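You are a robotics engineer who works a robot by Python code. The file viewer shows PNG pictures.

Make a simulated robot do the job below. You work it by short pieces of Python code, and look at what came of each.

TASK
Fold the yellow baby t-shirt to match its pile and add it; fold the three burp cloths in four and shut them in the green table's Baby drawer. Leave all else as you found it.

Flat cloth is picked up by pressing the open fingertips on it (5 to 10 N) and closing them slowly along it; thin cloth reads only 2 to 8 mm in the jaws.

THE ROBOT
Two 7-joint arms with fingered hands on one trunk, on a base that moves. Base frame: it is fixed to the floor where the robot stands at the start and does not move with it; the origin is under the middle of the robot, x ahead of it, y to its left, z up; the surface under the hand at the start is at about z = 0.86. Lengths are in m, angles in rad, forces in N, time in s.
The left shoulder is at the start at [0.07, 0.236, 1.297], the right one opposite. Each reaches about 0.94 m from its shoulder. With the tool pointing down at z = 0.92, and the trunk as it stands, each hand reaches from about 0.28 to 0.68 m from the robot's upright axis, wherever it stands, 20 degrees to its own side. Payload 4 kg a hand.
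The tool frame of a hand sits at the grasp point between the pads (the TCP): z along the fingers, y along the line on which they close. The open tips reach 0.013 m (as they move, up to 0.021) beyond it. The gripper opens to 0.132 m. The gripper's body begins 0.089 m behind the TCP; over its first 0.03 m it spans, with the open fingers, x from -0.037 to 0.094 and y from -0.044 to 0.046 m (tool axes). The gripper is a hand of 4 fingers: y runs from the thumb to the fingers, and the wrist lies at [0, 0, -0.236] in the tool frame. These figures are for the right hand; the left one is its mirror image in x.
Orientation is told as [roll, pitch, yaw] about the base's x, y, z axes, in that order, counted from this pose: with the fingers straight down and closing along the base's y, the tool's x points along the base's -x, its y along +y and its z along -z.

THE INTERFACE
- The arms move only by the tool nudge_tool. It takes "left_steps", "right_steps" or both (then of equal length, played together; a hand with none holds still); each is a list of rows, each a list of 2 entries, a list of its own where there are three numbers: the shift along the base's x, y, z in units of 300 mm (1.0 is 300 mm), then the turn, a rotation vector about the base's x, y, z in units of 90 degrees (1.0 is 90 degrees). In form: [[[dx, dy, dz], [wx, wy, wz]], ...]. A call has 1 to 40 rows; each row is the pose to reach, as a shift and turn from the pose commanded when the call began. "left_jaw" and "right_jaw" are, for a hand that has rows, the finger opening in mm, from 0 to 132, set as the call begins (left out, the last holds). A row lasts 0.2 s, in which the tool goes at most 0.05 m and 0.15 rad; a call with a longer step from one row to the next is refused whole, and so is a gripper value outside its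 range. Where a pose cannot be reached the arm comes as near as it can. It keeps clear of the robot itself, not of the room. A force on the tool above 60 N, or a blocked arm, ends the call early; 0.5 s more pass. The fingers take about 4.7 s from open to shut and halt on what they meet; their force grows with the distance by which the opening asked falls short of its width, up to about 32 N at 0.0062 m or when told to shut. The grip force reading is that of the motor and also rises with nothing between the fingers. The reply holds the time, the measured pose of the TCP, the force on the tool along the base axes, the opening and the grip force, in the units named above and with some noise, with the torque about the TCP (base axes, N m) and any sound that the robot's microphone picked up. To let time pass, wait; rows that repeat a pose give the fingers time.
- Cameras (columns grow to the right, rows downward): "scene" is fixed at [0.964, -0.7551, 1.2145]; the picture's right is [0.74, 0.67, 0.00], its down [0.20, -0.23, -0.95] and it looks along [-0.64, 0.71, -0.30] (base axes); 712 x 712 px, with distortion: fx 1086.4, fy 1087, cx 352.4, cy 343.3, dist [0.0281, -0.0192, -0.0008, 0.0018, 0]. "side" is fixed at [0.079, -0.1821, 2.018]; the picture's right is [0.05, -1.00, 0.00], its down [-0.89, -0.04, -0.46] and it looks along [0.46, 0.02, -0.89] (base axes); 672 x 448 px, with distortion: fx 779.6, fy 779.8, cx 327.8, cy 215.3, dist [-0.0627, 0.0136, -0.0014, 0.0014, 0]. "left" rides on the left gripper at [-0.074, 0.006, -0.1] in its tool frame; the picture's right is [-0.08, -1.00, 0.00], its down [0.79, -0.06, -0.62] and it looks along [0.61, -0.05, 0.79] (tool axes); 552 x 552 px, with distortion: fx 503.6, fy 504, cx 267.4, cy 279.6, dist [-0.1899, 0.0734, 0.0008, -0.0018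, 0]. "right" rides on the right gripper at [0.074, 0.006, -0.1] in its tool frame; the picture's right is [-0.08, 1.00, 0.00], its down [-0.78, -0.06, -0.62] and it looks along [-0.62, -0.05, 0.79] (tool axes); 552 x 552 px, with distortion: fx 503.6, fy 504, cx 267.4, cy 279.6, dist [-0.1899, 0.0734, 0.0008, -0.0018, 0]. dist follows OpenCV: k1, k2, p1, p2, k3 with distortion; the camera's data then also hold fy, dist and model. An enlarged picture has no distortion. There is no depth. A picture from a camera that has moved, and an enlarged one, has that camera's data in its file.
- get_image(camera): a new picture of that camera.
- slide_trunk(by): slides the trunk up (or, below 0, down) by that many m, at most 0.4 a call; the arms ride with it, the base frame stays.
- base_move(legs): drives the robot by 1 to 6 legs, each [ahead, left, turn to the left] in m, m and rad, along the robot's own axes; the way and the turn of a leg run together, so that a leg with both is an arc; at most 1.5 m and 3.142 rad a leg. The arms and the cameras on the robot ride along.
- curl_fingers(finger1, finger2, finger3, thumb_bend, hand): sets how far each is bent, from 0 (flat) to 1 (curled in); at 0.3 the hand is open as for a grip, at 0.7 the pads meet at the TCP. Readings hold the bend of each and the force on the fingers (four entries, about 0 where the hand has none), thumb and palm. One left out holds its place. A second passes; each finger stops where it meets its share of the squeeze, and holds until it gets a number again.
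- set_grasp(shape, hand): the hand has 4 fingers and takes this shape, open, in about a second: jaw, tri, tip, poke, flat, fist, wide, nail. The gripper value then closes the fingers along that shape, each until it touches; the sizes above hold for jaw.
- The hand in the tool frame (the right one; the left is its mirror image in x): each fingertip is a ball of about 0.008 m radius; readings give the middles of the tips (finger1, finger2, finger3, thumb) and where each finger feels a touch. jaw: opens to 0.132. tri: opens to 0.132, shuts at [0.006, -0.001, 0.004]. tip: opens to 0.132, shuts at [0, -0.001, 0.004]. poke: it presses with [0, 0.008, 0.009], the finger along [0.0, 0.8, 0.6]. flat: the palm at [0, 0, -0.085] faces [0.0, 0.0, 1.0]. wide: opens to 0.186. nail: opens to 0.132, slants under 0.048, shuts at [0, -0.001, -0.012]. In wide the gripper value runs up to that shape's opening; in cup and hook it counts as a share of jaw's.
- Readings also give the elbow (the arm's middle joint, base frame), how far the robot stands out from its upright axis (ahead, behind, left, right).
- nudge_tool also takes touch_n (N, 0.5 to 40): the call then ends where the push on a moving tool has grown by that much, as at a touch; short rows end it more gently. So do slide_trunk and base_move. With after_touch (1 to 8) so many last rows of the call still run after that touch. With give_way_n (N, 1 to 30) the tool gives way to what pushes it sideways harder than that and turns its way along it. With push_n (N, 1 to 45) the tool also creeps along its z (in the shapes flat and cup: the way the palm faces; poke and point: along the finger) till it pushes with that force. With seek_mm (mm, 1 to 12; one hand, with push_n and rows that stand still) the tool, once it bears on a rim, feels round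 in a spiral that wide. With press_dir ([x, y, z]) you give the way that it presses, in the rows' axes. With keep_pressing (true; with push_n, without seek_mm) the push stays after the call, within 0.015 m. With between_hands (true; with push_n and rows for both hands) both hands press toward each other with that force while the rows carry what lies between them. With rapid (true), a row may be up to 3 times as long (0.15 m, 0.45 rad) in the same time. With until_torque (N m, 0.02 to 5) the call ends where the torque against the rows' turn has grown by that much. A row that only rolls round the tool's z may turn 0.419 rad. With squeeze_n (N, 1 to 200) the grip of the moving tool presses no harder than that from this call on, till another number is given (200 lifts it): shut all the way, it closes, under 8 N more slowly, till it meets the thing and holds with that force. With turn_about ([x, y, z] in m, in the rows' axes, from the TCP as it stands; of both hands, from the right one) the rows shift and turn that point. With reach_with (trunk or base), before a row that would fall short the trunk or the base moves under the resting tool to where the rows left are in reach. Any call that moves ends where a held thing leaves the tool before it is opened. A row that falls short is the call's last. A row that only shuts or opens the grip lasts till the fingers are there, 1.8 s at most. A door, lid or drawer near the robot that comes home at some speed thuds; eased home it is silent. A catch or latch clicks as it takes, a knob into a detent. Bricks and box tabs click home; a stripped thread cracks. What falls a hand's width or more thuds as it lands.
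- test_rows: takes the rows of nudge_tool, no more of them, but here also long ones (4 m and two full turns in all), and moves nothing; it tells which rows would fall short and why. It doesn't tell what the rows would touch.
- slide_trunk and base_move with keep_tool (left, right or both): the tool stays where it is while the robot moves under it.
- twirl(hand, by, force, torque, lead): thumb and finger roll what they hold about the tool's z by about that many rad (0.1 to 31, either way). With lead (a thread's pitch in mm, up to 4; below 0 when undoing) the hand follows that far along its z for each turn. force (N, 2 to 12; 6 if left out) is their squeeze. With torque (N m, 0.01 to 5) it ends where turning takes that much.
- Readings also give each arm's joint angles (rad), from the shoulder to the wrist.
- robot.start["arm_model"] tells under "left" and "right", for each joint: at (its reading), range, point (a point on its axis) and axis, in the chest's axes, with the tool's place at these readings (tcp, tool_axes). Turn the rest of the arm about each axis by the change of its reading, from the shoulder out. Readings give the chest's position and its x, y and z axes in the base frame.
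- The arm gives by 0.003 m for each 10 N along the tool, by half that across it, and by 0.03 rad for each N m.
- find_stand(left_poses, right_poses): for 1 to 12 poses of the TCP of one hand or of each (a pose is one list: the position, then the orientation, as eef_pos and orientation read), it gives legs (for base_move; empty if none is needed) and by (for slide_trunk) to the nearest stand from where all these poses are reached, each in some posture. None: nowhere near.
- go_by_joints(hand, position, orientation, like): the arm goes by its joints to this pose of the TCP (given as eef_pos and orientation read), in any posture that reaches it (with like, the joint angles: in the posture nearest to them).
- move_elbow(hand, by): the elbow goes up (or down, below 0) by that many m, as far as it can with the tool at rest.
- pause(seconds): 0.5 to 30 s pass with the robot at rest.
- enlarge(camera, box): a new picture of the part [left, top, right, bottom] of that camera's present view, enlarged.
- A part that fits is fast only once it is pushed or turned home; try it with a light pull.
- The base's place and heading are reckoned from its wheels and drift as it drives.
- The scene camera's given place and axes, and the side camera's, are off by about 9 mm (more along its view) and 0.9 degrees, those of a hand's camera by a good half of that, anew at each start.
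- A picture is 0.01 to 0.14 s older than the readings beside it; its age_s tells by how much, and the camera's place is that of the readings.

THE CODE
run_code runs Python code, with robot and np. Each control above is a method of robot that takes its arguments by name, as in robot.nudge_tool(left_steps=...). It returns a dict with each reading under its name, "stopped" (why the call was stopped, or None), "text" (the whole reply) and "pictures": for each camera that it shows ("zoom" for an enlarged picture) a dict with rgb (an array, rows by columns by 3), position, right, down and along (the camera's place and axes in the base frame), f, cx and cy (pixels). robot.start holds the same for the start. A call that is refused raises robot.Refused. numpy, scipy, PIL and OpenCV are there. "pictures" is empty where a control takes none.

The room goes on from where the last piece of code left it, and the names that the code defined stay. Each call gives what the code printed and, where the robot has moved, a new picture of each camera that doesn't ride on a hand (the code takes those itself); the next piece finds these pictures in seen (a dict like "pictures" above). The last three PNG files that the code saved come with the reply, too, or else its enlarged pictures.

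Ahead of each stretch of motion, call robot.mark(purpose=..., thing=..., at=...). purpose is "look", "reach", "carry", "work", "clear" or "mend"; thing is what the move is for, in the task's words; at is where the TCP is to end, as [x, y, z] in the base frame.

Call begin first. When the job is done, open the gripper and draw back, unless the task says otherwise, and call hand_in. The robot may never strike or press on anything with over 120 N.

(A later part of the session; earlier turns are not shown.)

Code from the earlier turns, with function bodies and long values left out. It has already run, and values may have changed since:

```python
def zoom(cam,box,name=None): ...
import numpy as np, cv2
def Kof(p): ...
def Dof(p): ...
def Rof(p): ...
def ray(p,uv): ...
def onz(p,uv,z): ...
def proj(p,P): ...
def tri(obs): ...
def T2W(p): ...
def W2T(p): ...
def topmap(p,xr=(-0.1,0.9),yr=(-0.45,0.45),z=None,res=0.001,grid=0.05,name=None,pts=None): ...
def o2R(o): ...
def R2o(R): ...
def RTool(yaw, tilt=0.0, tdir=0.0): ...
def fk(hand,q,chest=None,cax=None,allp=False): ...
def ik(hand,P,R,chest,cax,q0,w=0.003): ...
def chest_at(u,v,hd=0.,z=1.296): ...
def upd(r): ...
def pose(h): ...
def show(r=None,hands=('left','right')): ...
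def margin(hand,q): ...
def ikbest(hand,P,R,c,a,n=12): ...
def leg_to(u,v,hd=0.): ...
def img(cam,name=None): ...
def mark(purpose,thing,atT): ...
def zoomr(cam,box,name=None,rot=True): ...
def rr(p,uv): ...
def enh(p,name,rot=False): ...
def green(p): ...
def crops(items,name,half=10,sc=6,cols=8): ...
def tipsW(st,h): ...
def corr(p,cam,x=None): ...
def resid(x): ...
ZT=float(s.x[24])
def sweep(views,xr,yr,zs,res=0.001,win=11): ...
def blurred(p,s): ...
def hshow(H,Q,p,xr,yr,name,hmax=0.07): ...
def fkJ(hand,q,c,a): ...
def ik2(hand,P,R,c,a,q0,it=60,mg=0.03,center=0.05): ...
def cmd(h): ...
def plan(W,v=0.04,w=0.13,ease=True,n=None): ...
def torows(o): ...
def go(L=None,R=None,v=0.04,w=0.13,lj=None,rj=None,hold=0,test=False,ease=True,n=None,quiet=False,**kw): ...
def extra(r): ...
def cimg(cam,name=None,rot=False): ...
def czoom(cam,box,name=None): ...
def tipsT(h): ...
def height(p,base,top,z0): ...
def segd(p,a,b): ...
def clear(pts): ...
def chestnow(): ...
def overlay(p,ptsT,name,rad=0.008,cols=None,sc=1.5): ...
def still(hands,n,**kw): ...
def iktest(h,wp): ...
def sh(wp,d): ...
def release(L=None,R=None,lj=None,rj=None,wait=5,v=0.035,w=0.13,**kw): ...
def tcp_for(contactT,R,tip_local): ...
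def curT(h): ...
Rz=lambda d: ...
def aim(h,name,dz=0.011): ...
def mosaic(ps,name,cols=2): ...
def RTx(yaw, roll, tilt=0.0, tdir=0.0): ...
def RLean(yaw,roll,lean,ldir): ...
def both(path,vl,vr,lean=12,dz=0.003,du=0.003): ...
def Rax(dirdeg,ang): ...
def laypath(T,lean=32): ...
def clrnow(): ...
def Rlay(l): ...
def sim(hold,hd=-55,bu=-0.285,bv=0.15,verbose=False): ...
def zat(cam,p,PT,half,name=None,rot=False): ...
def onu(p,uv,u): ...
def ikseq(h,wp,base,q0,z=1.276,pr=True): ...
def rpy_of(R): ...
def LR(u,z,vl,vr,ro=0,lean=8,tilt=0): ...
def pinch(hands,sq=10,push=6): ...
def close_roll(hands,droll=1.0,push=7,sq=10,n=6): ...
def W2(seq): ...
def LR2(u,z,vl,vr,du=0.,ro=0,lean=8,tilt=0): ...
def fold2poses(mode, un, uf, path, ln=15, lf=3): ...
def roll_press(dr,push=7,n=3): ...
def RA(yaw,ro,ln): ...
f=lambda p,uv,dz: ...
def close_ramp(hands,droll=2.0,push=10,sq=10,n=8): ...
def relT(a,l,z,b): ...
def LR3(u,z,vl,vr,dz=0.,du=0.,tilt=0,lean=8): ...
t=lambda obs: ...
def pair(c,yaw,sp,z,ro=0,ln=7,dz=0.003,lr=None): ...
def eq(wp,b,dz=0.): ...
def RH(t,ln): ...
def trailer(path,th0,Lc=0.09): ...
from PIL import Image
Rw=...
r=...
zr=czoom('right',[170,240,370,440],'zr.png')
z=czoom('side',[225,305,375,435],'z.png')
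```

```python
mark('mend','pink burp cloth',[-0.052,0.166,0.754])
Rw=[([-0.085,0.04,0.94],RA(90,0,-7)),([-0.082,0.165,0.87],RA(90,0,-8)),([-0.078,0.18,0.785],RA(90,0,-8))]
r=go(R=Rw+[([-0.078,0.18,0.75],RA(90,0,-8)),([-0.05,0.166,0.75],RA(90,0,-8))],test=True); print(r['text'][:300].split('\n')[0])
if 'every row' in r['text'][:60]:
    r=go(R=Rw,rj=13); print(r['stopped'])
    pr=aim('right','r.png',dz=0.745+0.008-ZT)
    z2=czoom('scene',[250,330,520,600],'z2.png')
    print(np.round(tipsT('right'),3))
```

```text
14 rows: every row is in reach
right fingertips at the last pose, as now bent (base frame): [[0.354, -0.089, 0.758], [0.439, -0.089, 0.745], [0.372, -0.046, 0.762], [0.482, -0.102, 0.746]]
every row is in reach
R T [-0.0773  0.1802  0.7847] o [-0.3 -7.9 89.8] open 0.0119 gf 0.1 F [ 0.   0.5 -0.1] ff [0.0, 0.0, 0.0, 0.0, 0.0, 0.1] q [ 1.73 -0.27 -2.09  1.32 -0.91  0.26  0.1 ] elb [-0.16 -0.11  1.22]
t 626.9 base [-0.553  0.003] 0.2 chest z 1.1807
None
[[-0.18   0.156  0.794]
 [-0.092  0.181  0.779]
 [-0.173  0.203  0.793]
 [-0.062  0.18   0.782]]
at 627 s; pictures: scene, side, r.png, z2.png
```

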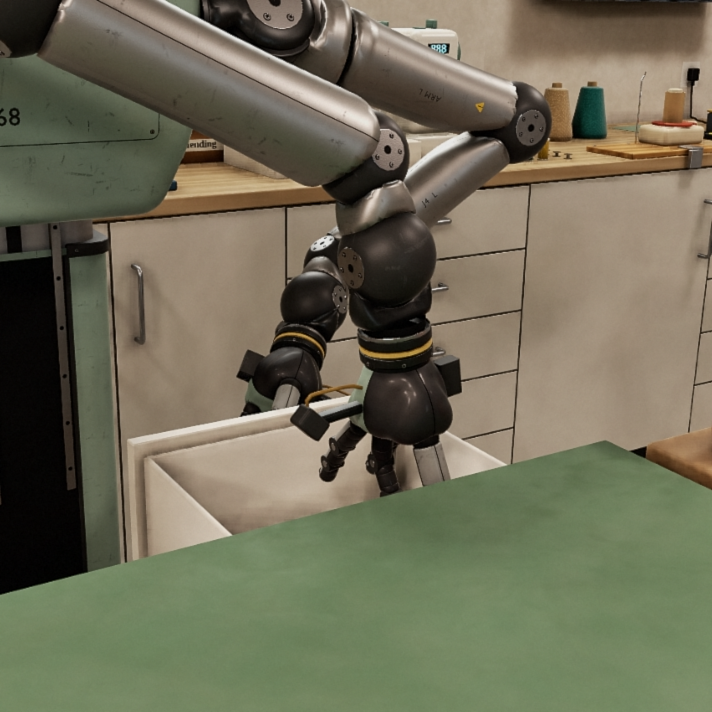

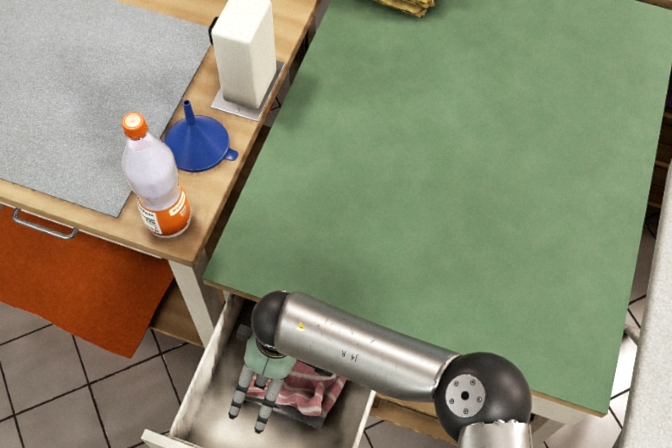

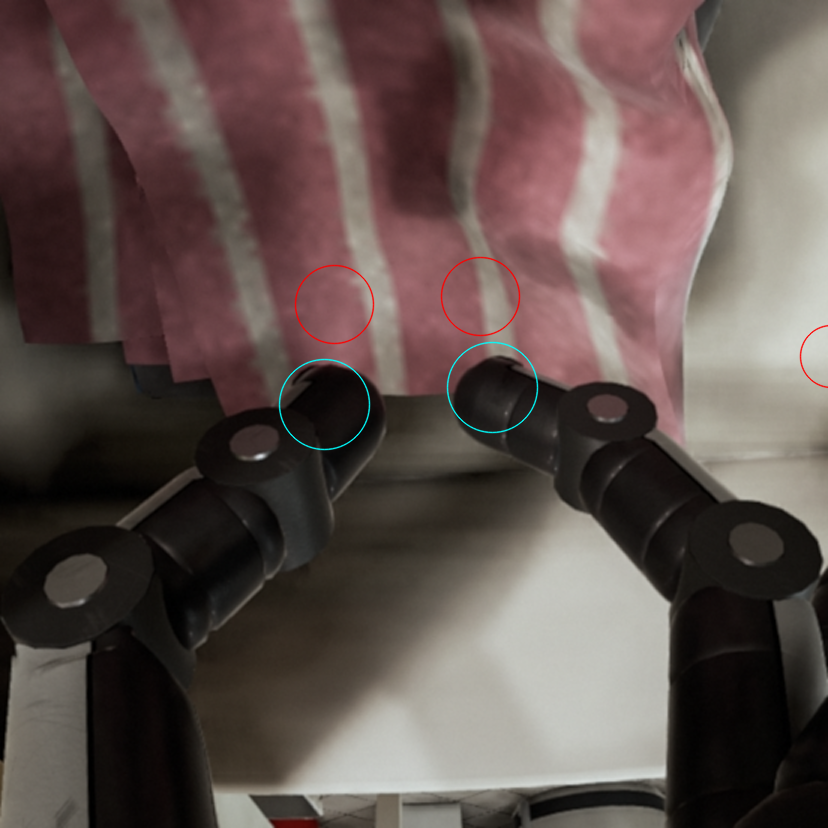

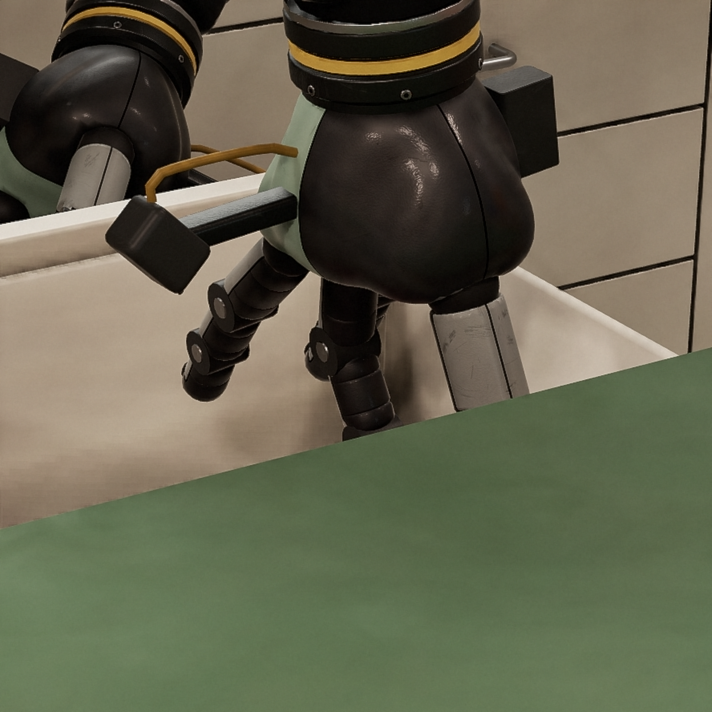

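```python
r=go(R=[([-0.078,0.18,0.742],RA(90,0,-8))],v=0.003,touch_n=2,ease=False); print(r['stopped'])
a=cimg('right','r.png')
print(curT('right'))
```

```text
R T [-0.0783  0.1803  0.7417] o [ 0.1 -8.2 89.8] open 0.0119 gf 0.1 F [-0.   0.5  0.2] ff [0.0, 0.0, 0.1, 0.0, 0.0, 0.1] q [ 1.61 -0.28 -2.1   1.24 -0.92  0.2   0.03] elb [-0.16 -0.11  1.18]
t 630.3 base [-0.553  0.003] 0.2 chest z 1.1804
None
[-0.07831426  0.18030019  0.7417    ]
at 630 s; pictures: scene, side, r.png
```

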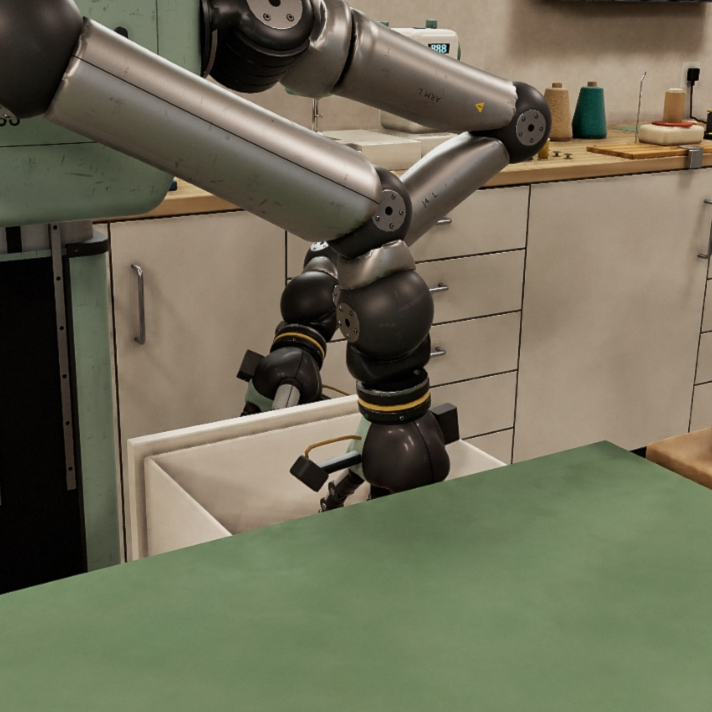

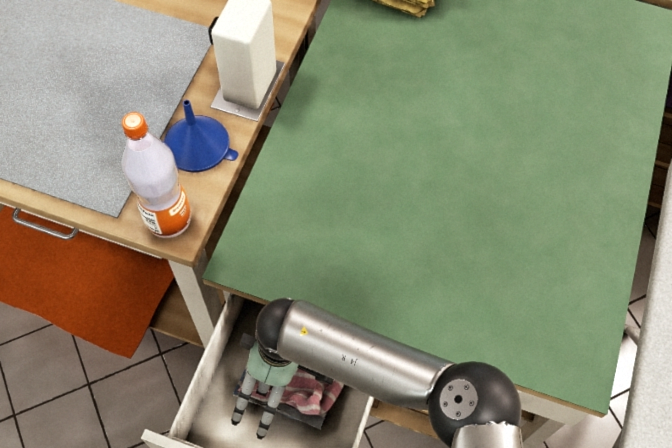

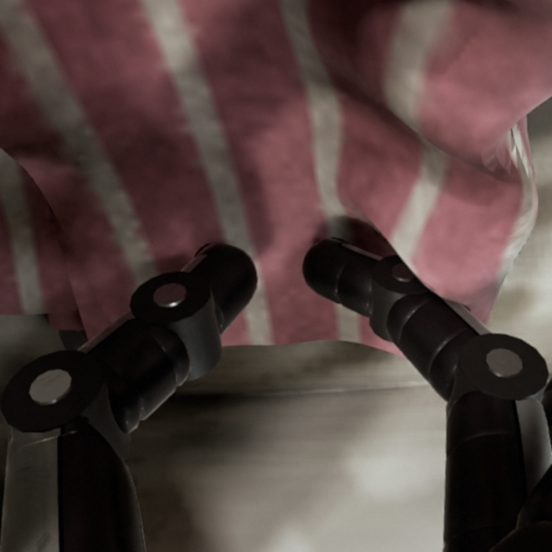

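```python
r=go(R=[([-0.052,0.166,0.7435],RA(88,0,-8))],v=0.005,touch_n=4,ease=False); print(r['stopped'])
b=cimg('right'); Image.fromarray(np.hstack([a['rgb'],b['rgb']])).save('m.png')
z=czoom('side',[225,305,375,435],'z.png')
```

```text
R T [-0.0516  0.1657  0.7435] o [-0.2 -7.9 88.3] open 0.0119 gf 0.1 F [ 0.1  0.3 -0.1] ff [0.1, 0.0, 0.0, 0.0, 0.0, 0.0] q [ 1.62 -0.26 -2.11  1.19 -0.92  0.23 -0.  ] elb [-0.15 -0.12  1.18]
t 632.2 base [-0.553  0.003] 0.2 chest z 1.1804
None
at 632 s; pictures: scene, side, m.png, z.png
```

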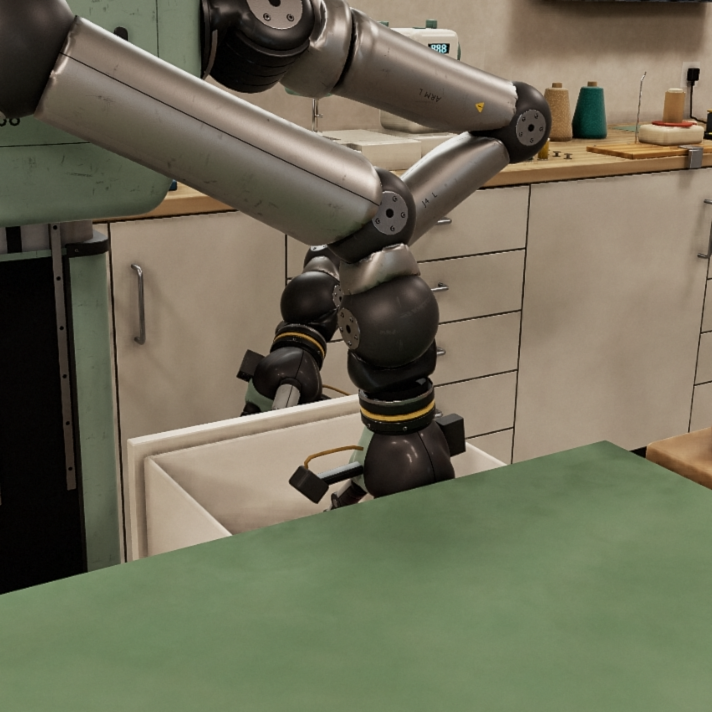

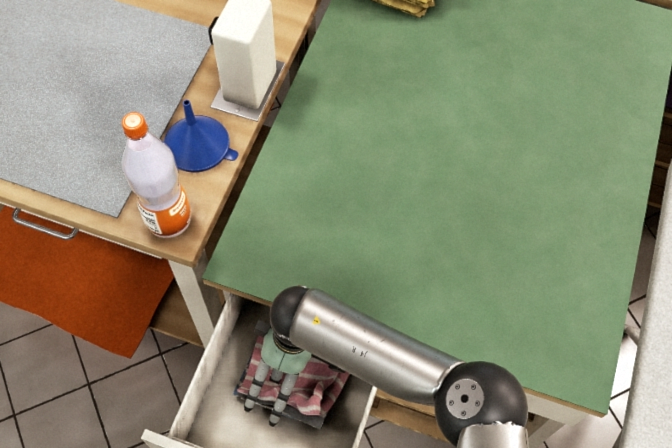

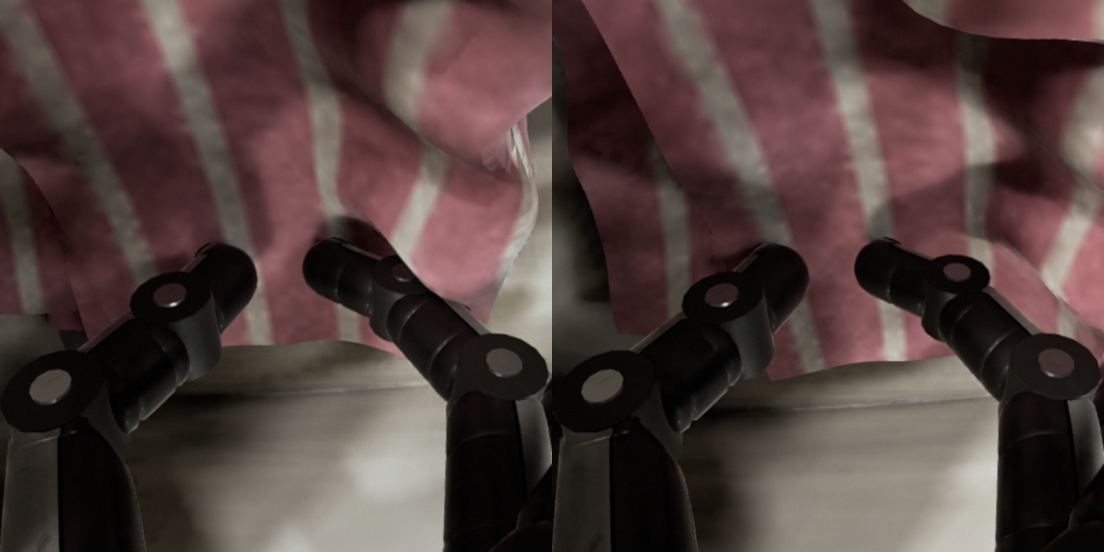

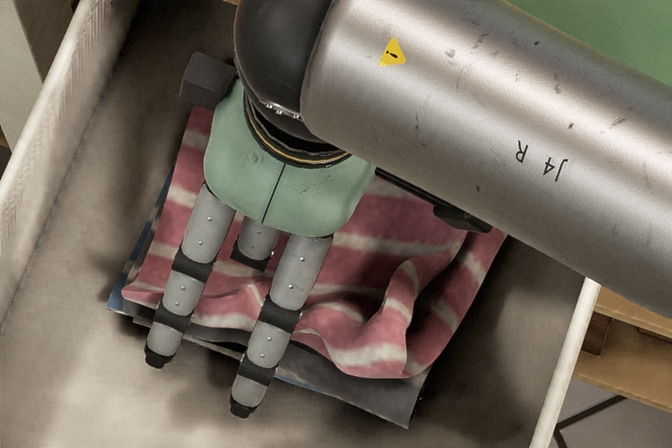

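```python
Rw=[([-0.054,0.168,0.765],RA(89,0,-7)),([-0.07,0.175,0.775],RA(90,0,-5)),([-0.078,0.178,0.762],RA(90,0,-4.5)),([-0.078,0.178,0.7405],RA(90,0,-4.5))]
r=go(R=Rw+[([-0.052,0.164,0.7405],RA(88,0,-4.5))],test=True,v=0.012); print(r['text'][:300].split('\n')[0])
if 'every row' in r['text'][:60]:
    r=go(R=Rw,v=0.012,rj=30); print(r['stopped'])
    a=cimg('right')
    r=go(R=[([-0.052,0.164,0.7405],RA(88,0,-4.5))],v=0.005,touch_n=5,ease=False); print(r['stopped'])
    b=cimg('right'); Image.fromarray(np.hstack([a['rgb'],b['rgb']])).save('m.png')
    z=czoom('side',[225,305,375,435],'z.png')
```

```text
11 rows: every row is in reach
right fingertips at the last pose, as now bent (base frame): [[0.353, -0.087, 0.752], [0.444, -0.092, 0.736], [0.374, -0.045, 0.749], [0.471, -0.102, 0.737]]
every row is in reach
R T [-0.0783  0.1786  0.7415] o [ 0.  -4.7 89.7] open 0.03 gf 0.0 F [0.4 0.5 0.4] ff [0.0, 0.0, 0.0, 0.0, 0.0, 0.0] q [ 1.59 -0.32 -2.07  1.17 -1.02  0.21 -0.01] elb [-0.16 -0.1   1.17]
t 634.5 base [-0.553  0.003] 0.2 chest z 1.1812
None
R T [-0.0517  0.1636  0.74  ] o [ 0.2 -4.5 88.1] open 0.0304 gf 0.0 F [-0.5  0.9  1.5] ff [0.1, 0.0, 0.1, 0.0, 0.0, 0.1] q [ 1.58 -0.3  -2.09  1.1  -1.02  0.24 -0.05] elb [-0.16 -0.1   1.17]
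t 636.4 base [-0.553  0.003] 0.2 chest z 1.1812
None
at 636 s; pictures: scene, side, m.png, z.png
```

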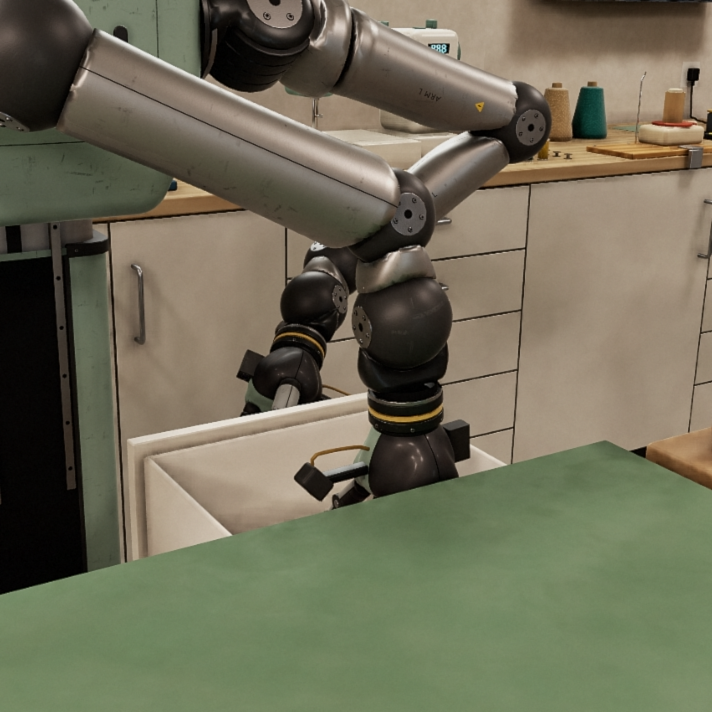

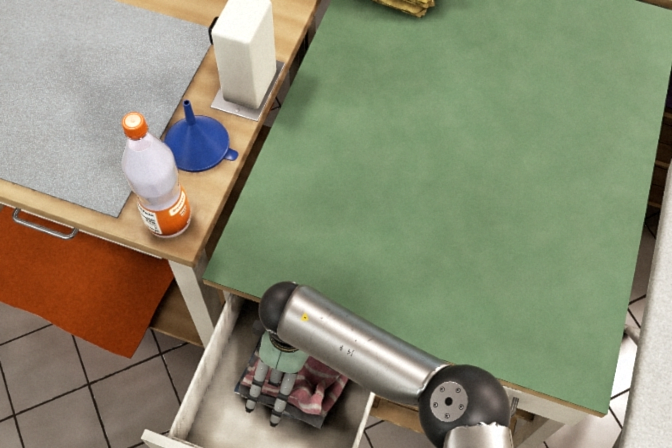

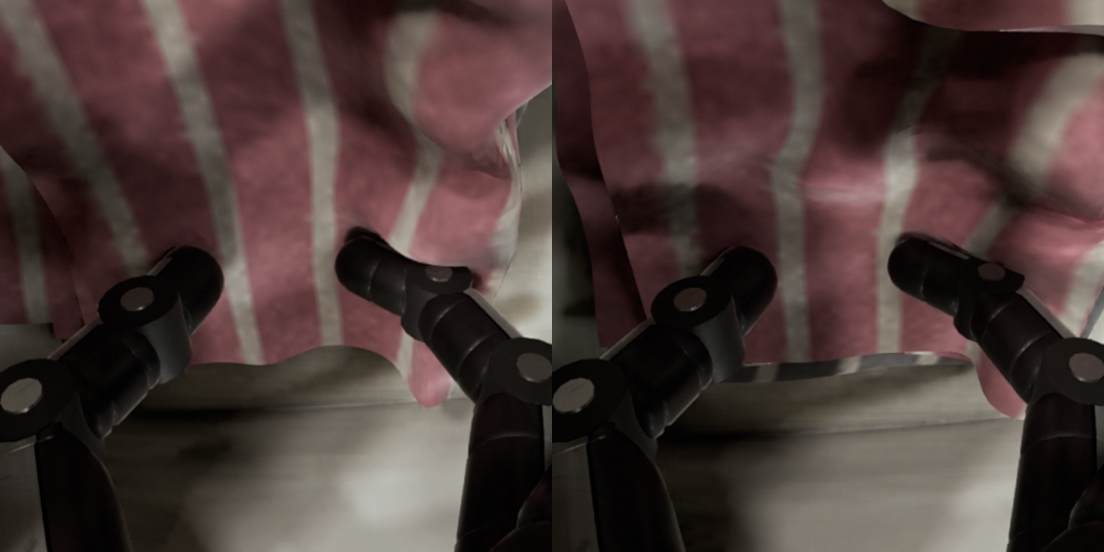

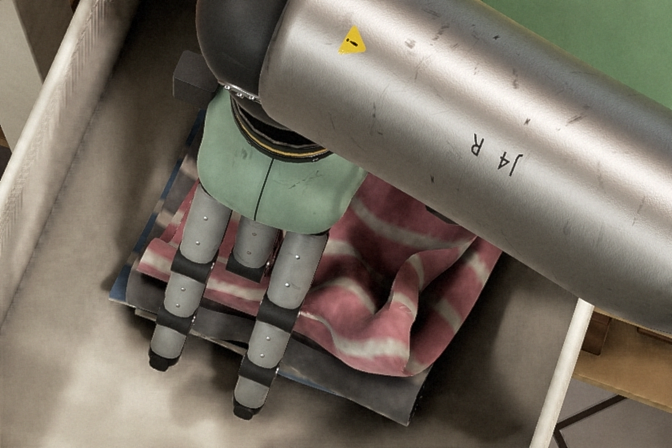

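```python
mark('clear','pink burp cloth',[-0.08,-0.15,0.98])
Rw=[([-0.054,0.164,0.78],RA(88,0,-4.5)),([-0.075,0.15,0.86],RA(89,0,-5)),([-0.085,0.05,0.935],RA(90,0,-6)),([-0.08,-0.15,0.98],RA(90,0,-6))]
r=go(R=Rw,test=True); print(r['text'][:300].split('\n')[0])
if 'every row' in r['text'][:60]:
    r=go(R=Rw,v=0.035); print(r['stopped'])
    zr=czoom('right',[170,240,370,440],'zr.png')
    z=czoom('side',[225,305,375,435],'z.png')
```

```text
13 rows: every row is in reach
right fingertips at the last pose, as now bent (base frame): [[0.235, -0.384, 0.99], [0.318, -0.383, 0.975], [0.255, -0.342, 0.988], [0.363, -0.397, 0.977]]
every row is in reach
R T [-0.0804 -0.1501  0.9806] o [-0.3 -6.1 89.7] open 0.031 gf 0.0 F [ 0.1  0.8 -0.1] ff [0.0, 0.0, 0.0, 0.1, 0.0, 0.0] q [ 2.2   0.66 -2.02  2.05 -1.2   0.43 -0.19] elb [-0.24 -0.43  1.34]
t 640.0 base [-0.553  0.003] 0.2 chest z 1.18
None
at 640 s; pictures: scene, side, zr.png, z.png
```

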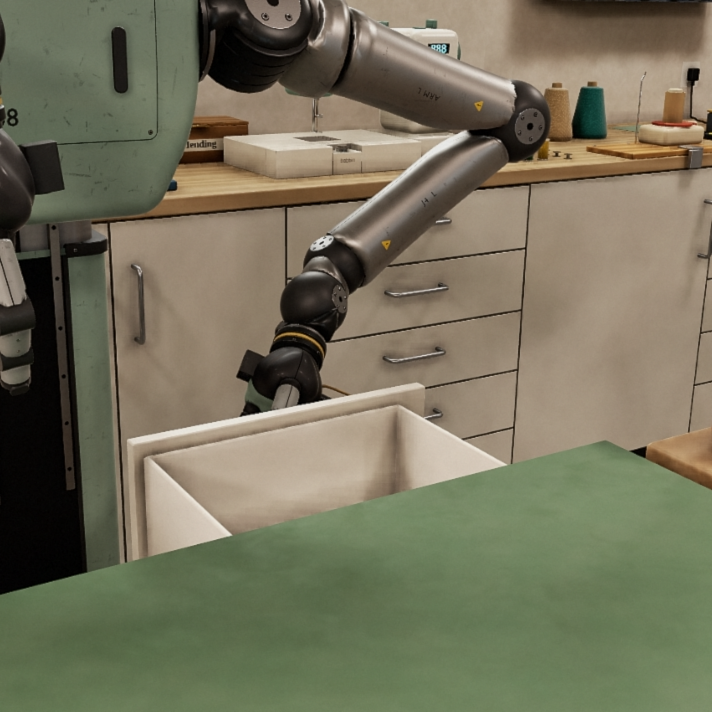

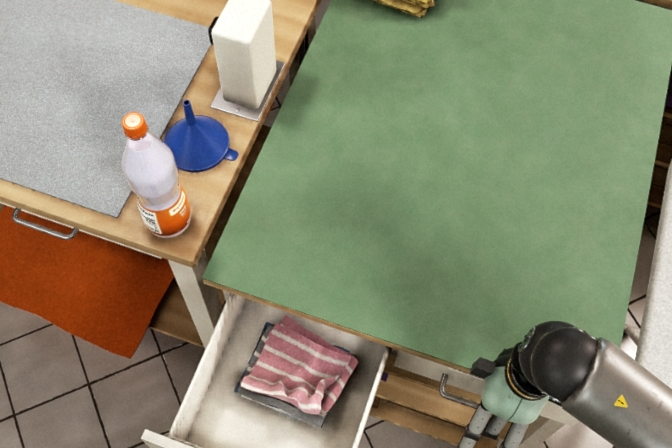

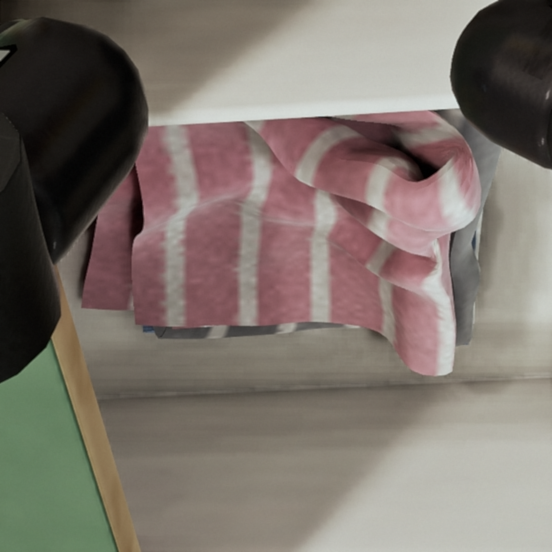

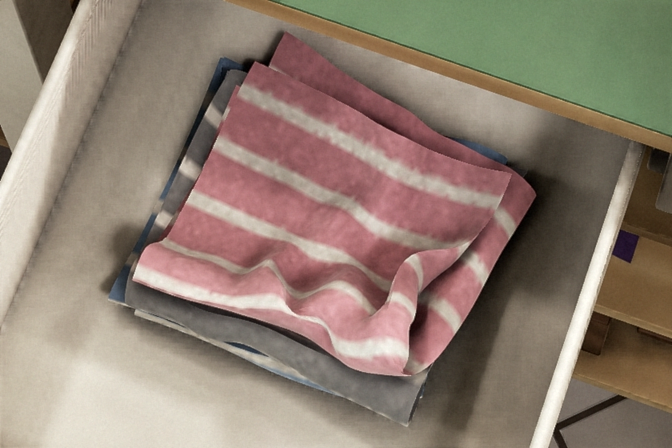

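```python
for nm,a_,b_ in [('1',(254,61),(134,325)),('3',(284,32),(82,308)),('foldL',(135,274),(445,373)),('curl s2',(415,260),(303,182)),('curl s3',(393,298),(378,220)),('foldR a',(340,348),(455,225)),('foldR b',(365,350),(455,205)),('foldR c',(400,350),(452,175)),('pleat',(330,286),(378,265)),('grey',(410,424),(505,112))]:
    print(nm,t([(z,a_),(zr,b_)]))
z2=czoom('scene',[230,440,400,560],'z2.png')
```

```text
1 (array([0.009, 0.206, 0.737]), np.float64(0.003))
3 (array([0.029, 0.198, 0.733]), np.float64(0.0032))
foldL (array([-0.117,  0.217,  0.761]), np.float64(0.0022))
curl s2 (array([-0.069,  0.092,  0.769]), np.float64(0.0023))
curl s3 (array([-0.093,  0.094,  0.785]), np.float64(0.0018))
foldR a (array([-0.12 ,  0.111,  0.775]), np.float64(0.0009))
foldR b (array([-0.118,  0.099,  0.777]), np.float64(0.002))
foldR c (array([-0.115,  0.083,  0.779]), np.float64(0.0039))
pleat (array([-0.094,  0.125,  0.778]), np.float64(0.0002))
grey (array([-0.138,  0.07 ,  0.763]), np.float64(0.0008))
at 640 s; pictures: z2.png
```

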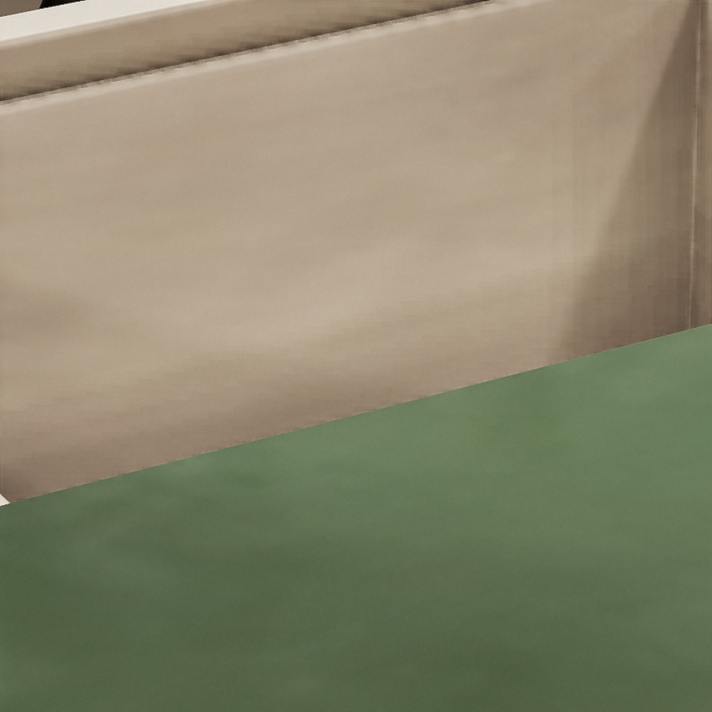

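```python
S=seen['scene']
print('cam low corner (earlier pose z 0.7417, v 0.18, lean -8):',onu(S,(316,491),-0.075),onu(S,(290,470),-0.095))
Rw=[([-0.085,-0.02,0.94],RA(90,0,-3)),([-0.088,0.095,0.87],RA(90,0,1)),([-0.088,0.11,0.80],RA(90,0,3)),([-0.088,0.107,0.775],RA(90,0,3)),([-0.089,0.096,0.757],RA(90,0,3)),([-0.09,0.086,0.746],RA(90,0,3))]
r=go(R=Rw,test=True); print(r['text'][:300].split('\n')[0])
iktest('right',Rw[-1:])
```

```text
cam low corner (earlier pose z 0.7417, v 0.18, lean -8): [-0.075       0.07170899  0.83418899] [-0.095       0.05895311  0.84792752]
12 rows: every row is in reach
right fingertips at the last pose, as now bent (base frame): [[0.294, -0.154, 0.76], [0.376, -0.155, 0.74], [0.314, -0.112, 0.75], [0.422, -0.169, 0.742]]
every row is in reach
r [-0.09   0.086  0.746] err 0.0 0.0 [ 1.61 -0.16 -2.04  1.4  -1.16  0.12  0.  ] mg 0.24 elb [-0.14 -0.15  1.18] clr 0.275
at 640 s; pictures: scene, side
```

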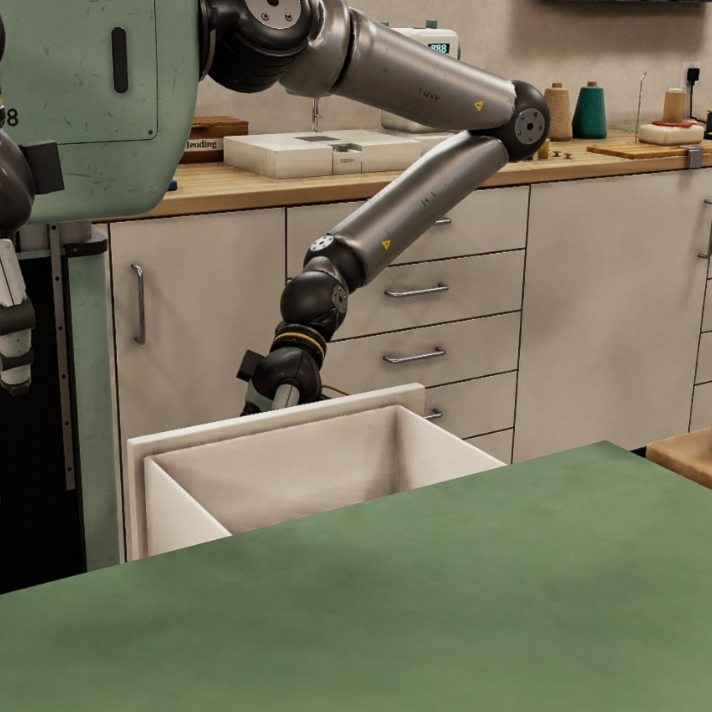

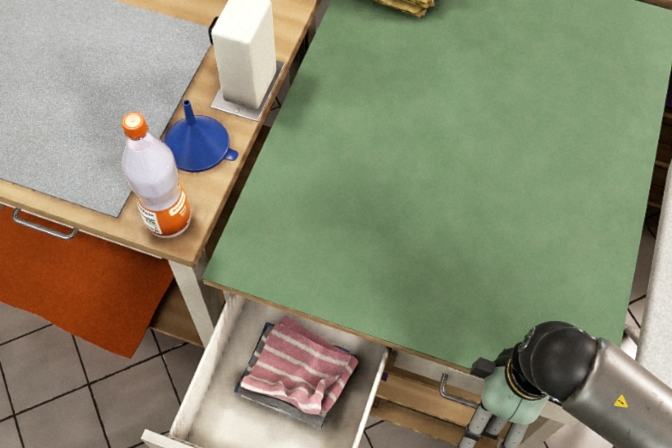

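```python
mark('mend','pink burp cloth',[-0.09,0.086,0.746])
r=go(R=Rw[:2]+[([-0.088,0.11,0.805],RA(90,0,3))]); print(r['stopped'])
pr=aim('right','r.png',dz=0.765+0.008-ZT)
```

```text
R T [-0.0885  0.1102  0.8046] o [ 0.2  3.5 90.4] open 0.031 gf 0.0 F [0.1 0.9 0.1] ff [0.0, 0.0, 0.1, 0.0, 0.0, 0.1] q [ 1.8  -0.24 -2.08  1.42 -1.11  0.31  0.09] elb [-0.16 -0.12  1.24]
t 642.5 base [-0.553  0.003] 0.2 chest z 1.1797
None
at 642 s; pictures: scene, side, r.png
```

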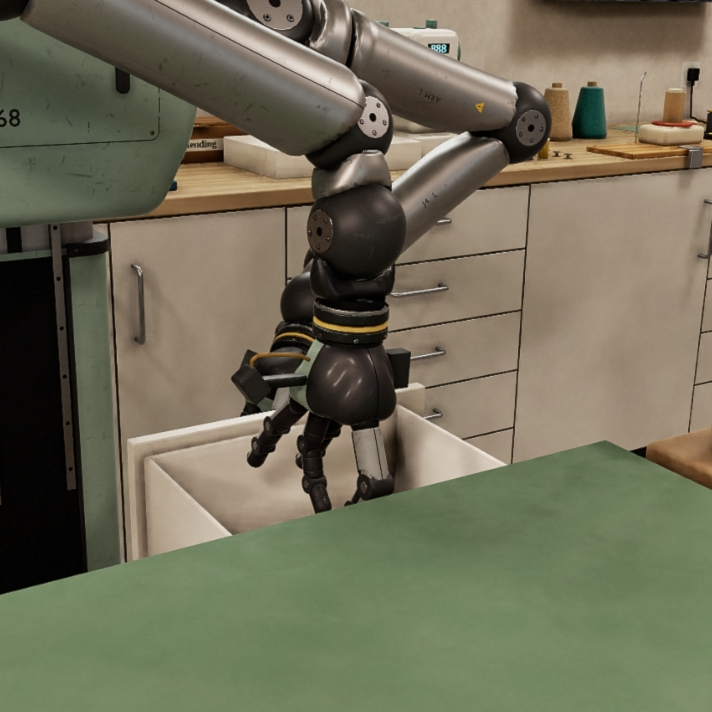

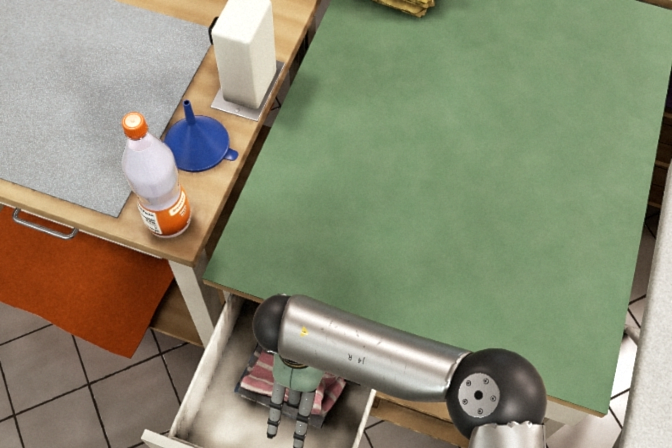

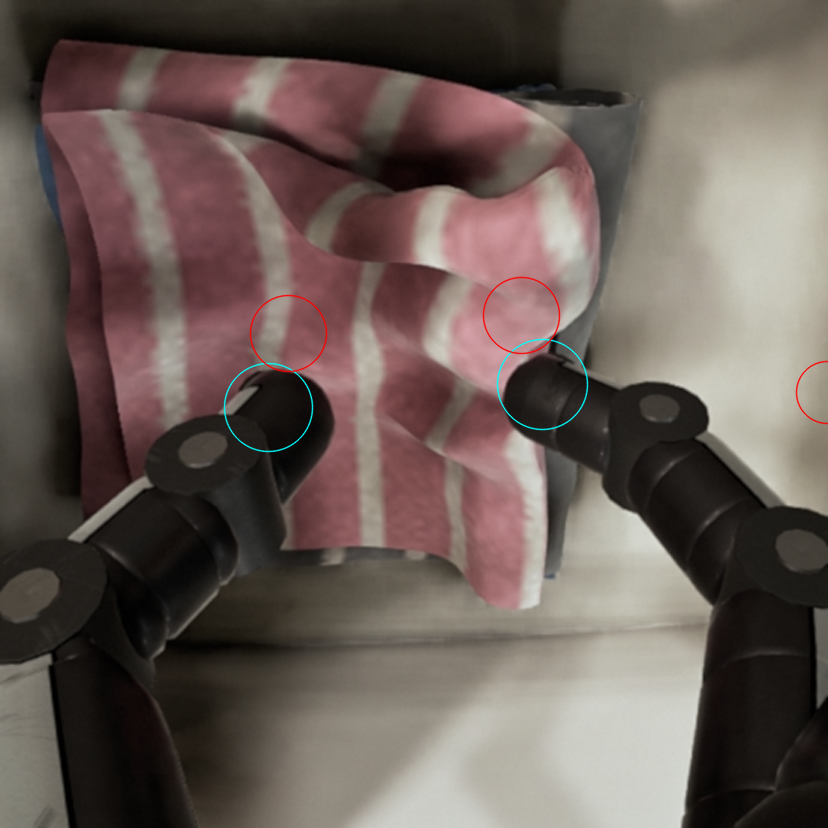

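```python
r=go(R=[([-0.086,0.108,0.778],RA(90,0,3)),([-0.087,0.095,0.758],RA(90,0,3)),([-0.088,0.084,0.745],RA(90,0,3))],v=0.005,touch_n=5,ease=False); print(r['stopped'])
b=cimg('right','r.png')
```

```text
R T [-0.0872  0.0841  0.7458] o [-0.1  2.7 89.9] open 0.03 gf 0.1 F [0.4 0.7 1.7] ff [0.1, 0.0, 0.0, 0.0, 0.0, 0.0] q [ 1.67 -0.18 -2.11  1.43 -1.08  0.17  0.05] elb [-0.15 -0.15  1.2 ]
t 645.8 base [-0.553  0.003] 0.2 chest z 1.1805
None
at 646 s; pictures: scene, side, r.png
```

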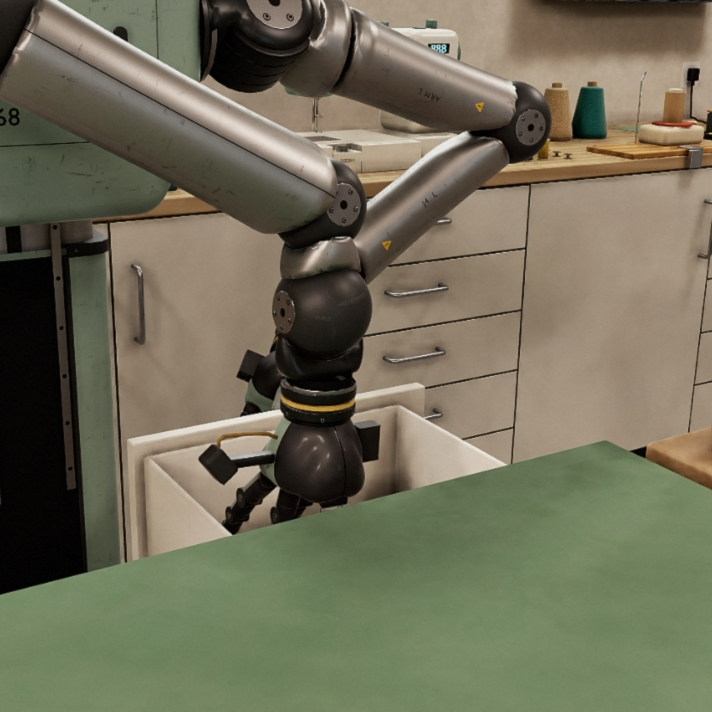

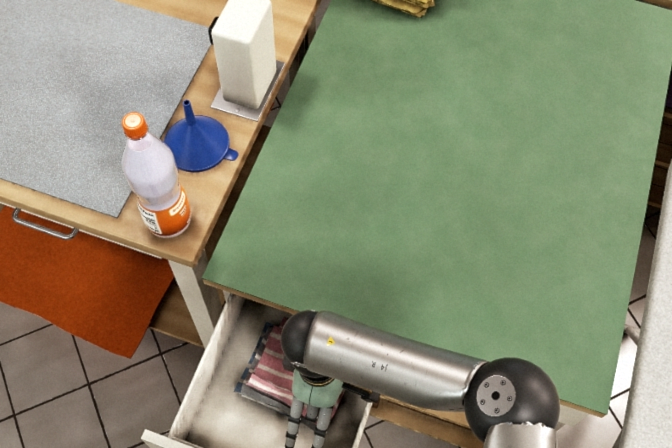

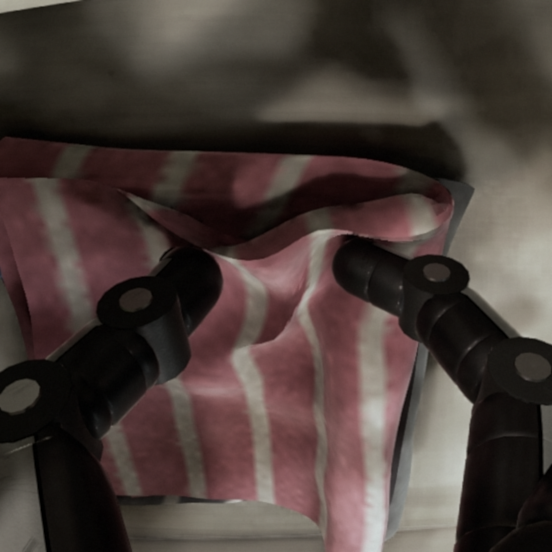

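```python
mark('clear','pink burp cloth',[-0.08,-0.15,0.98])
Rw=[([-0.088,0.076,0.753],RA(90,0,3)),([-0.088,0.068,0.768],RA(90,0,3)),([-0.088,0.066,0.80],RA(90,0,2))]
r=go(R=Rw,v=0.008); print(r['stopped'])
b=cimg('right','r.png')
Rw=[([-0.088,0.06,0.87],RA(90,0,0)),([-0.085,-0.02,0.94],RA(90,0,-3)),([-0.08,-0.15,0.98],RA(90,0,-6))]
r=go(R=Rw); print(r['stopped'])
zr=czoom('right',[170,240,370,440],'zr.png')
z=czoom('side',[225,305,375,435],'z.png')
```

```text
R T [-0.0889  0.0656  0.7993] o [ 0.1  2.2 89.9] open 0.0304 gf 0.0 F [ 0.2  0.5 -0.2] ff [0.1, 0.0, 0.1, 0.1, 0.1, 0.0] q [ 1.77 -0.08 -2.03  1.57 -1.13  0.2   0.08] elb [-0.14 -0.18  1.23]
t 648.2 base [-0.553  0.003] 0.2 chest z 1.1805
None
R T [-0.0798 -0.1502  0.9804] o [-0.1 -6.1 90.3] open 0.0304 gf 0.0 F [ 0.3  0.5 -0.1] ff [0.0, 0.1, 0.1, 0.1, 0.0, 0.0] q [ 2.19  0.66 -2.01  2.04 -1.21  0.43 -0.21] elb [-0.24 -0.43  1.34]
t 650.7 base [-0.553  0.003] 0.2 chest z 1.1799
None
at 651 s; pictures: scene, side, r.png, zr.png, z.png
```

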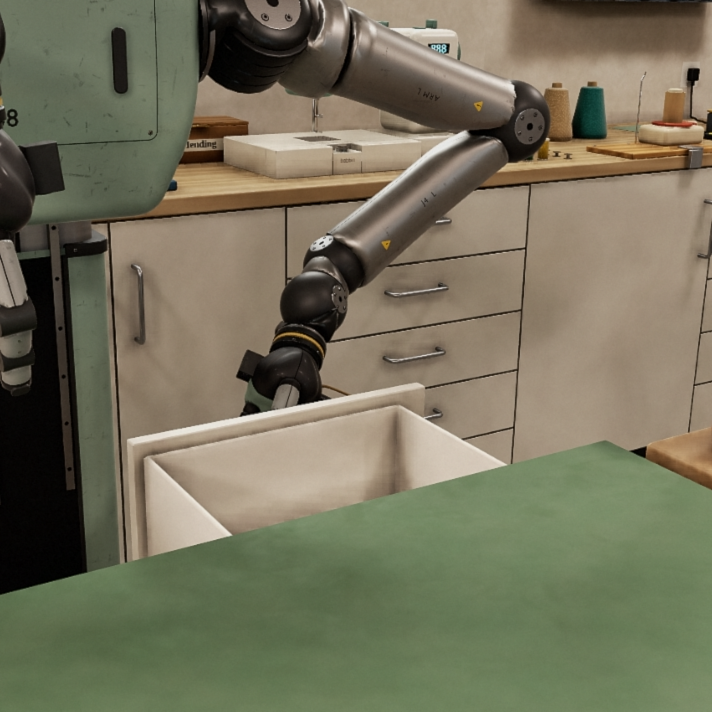

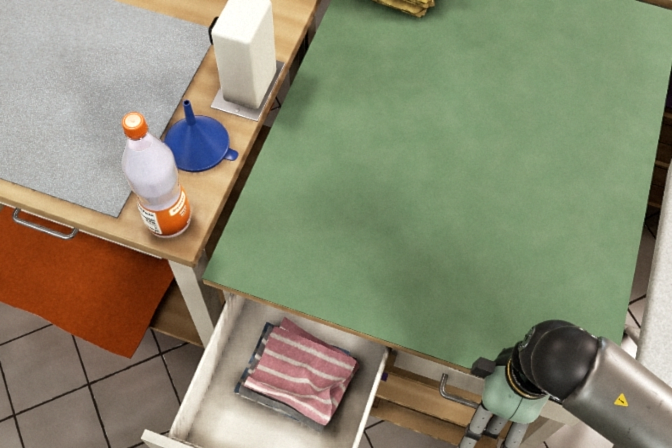

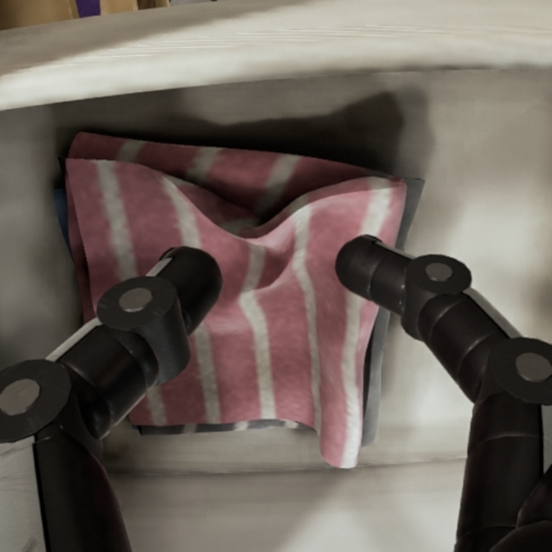

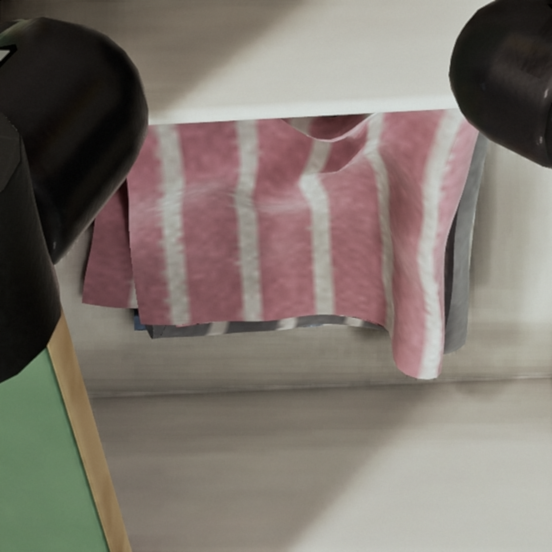

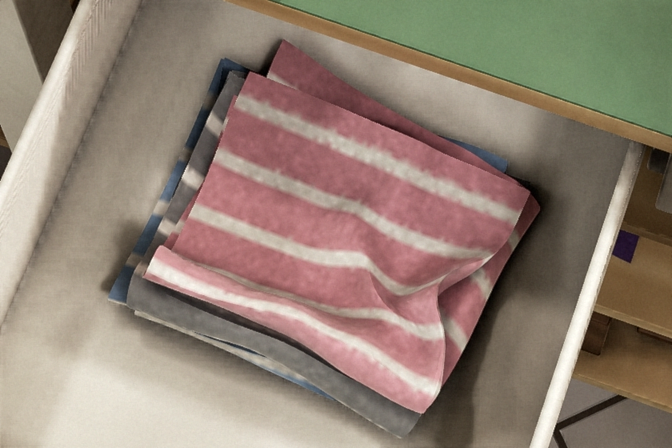

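```python
mark('work','Baby drawer',[-0.016,0.14,0.759])
Lp=[([-0.19,0.14,0.759],RH(51,29)),([-0.10,0.14,0.759],RH(52,18)),([-0.042,0.14,0.759],RH(53,10))]
r=go(L=Lp+[([-0.005,0.14,0.759],RH(53,10))],test=True); print(r['text'][:300].split('\n')[0])
if 'every row' in r['text'][:60]:
    r=go(L=Lp,v=0.018,lj=28,squeeze_n=10); print(r['stopped'])
    if r['stopped'] is None:
        r=go(L=[([-0.003,0.14,0.759],RH(53,10))],v=0.004,touch_n=5,ease=False); print(r['stopped']); print(r['text'][-400:])
    p=cimg('left','l.png')
    z=czoom('side',[150,270,420,448],'z.png')
```

```text
9 rows: every row is in reach
left fingertips at the last pose, as now bent (base frame): [[0.463, -0.102, 0.693], [0.494, -0.135, 0.749], [0.439, -0.141, 0.693], [0.498, -0.135, 0.761]]
every row is in reach
L T [-0.042   0.1403  0.7596] o [-53.5   5.9  81.8] open 0.0281 gf 0.0 F [-2.4 -0.4 -0.8] ff [0.1, 0.1, 0.0, 0.0, 2.5, 0.0] q [ 0.85  0.94 -1.83  2.17  0.6  -1.   -1.99] elb [-0.32  0.5   1.02]
t 654.1 base [-0.553  0.003] 0.2 chest z 1.1795
None
STOPPED: stopped in row 10 (left hand): the force on the tool changed by as much as was asked; the commanded pose now lies on the row's line, as far along as the tool got
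L T [-0.0144  0.1399  0.7591] o [-53.5   6.   81.9] open 0.0267 gf 0.0 F [-2.4 -0.1 -0.1] ff [0.0, 0.1, 0.0, 0.1, 2.3, 0.0] q [ 0.87  0.93 -1.76  2.12  0.41 -0.98 -1.84] elb [-0.31  0.5   1.03]
t 656.6 base [-0.553  0.002] 0.2 chest z 1.1795
  !! left off by 0.011
stopped in row 10 (left hand): the force on the tool changed by as much as was asked; the commanded pose now lies on the row's line, as far along as the tool got
, 0.281]
robot x, y, heading: [-0.0688, -0.1088, -0.288]
stands out: [0.57, 0.29, 0.57, 0.5]
chest position: [-0.066, -0.1116, 1.1795]
chest axes: [[0.9587, -0.2844, -0.0028], [0.2844, 0.9587, -0.0003], [0.0027, -0.0005, 1.0]]
heard: thud
stopped in row 10 (left hand): the force on the tool changed by as much as was asked; the commanded pose now lies on the row's line, as far along as the tool got
at 657 s; pictures: scene, side, l.png, z.png
```

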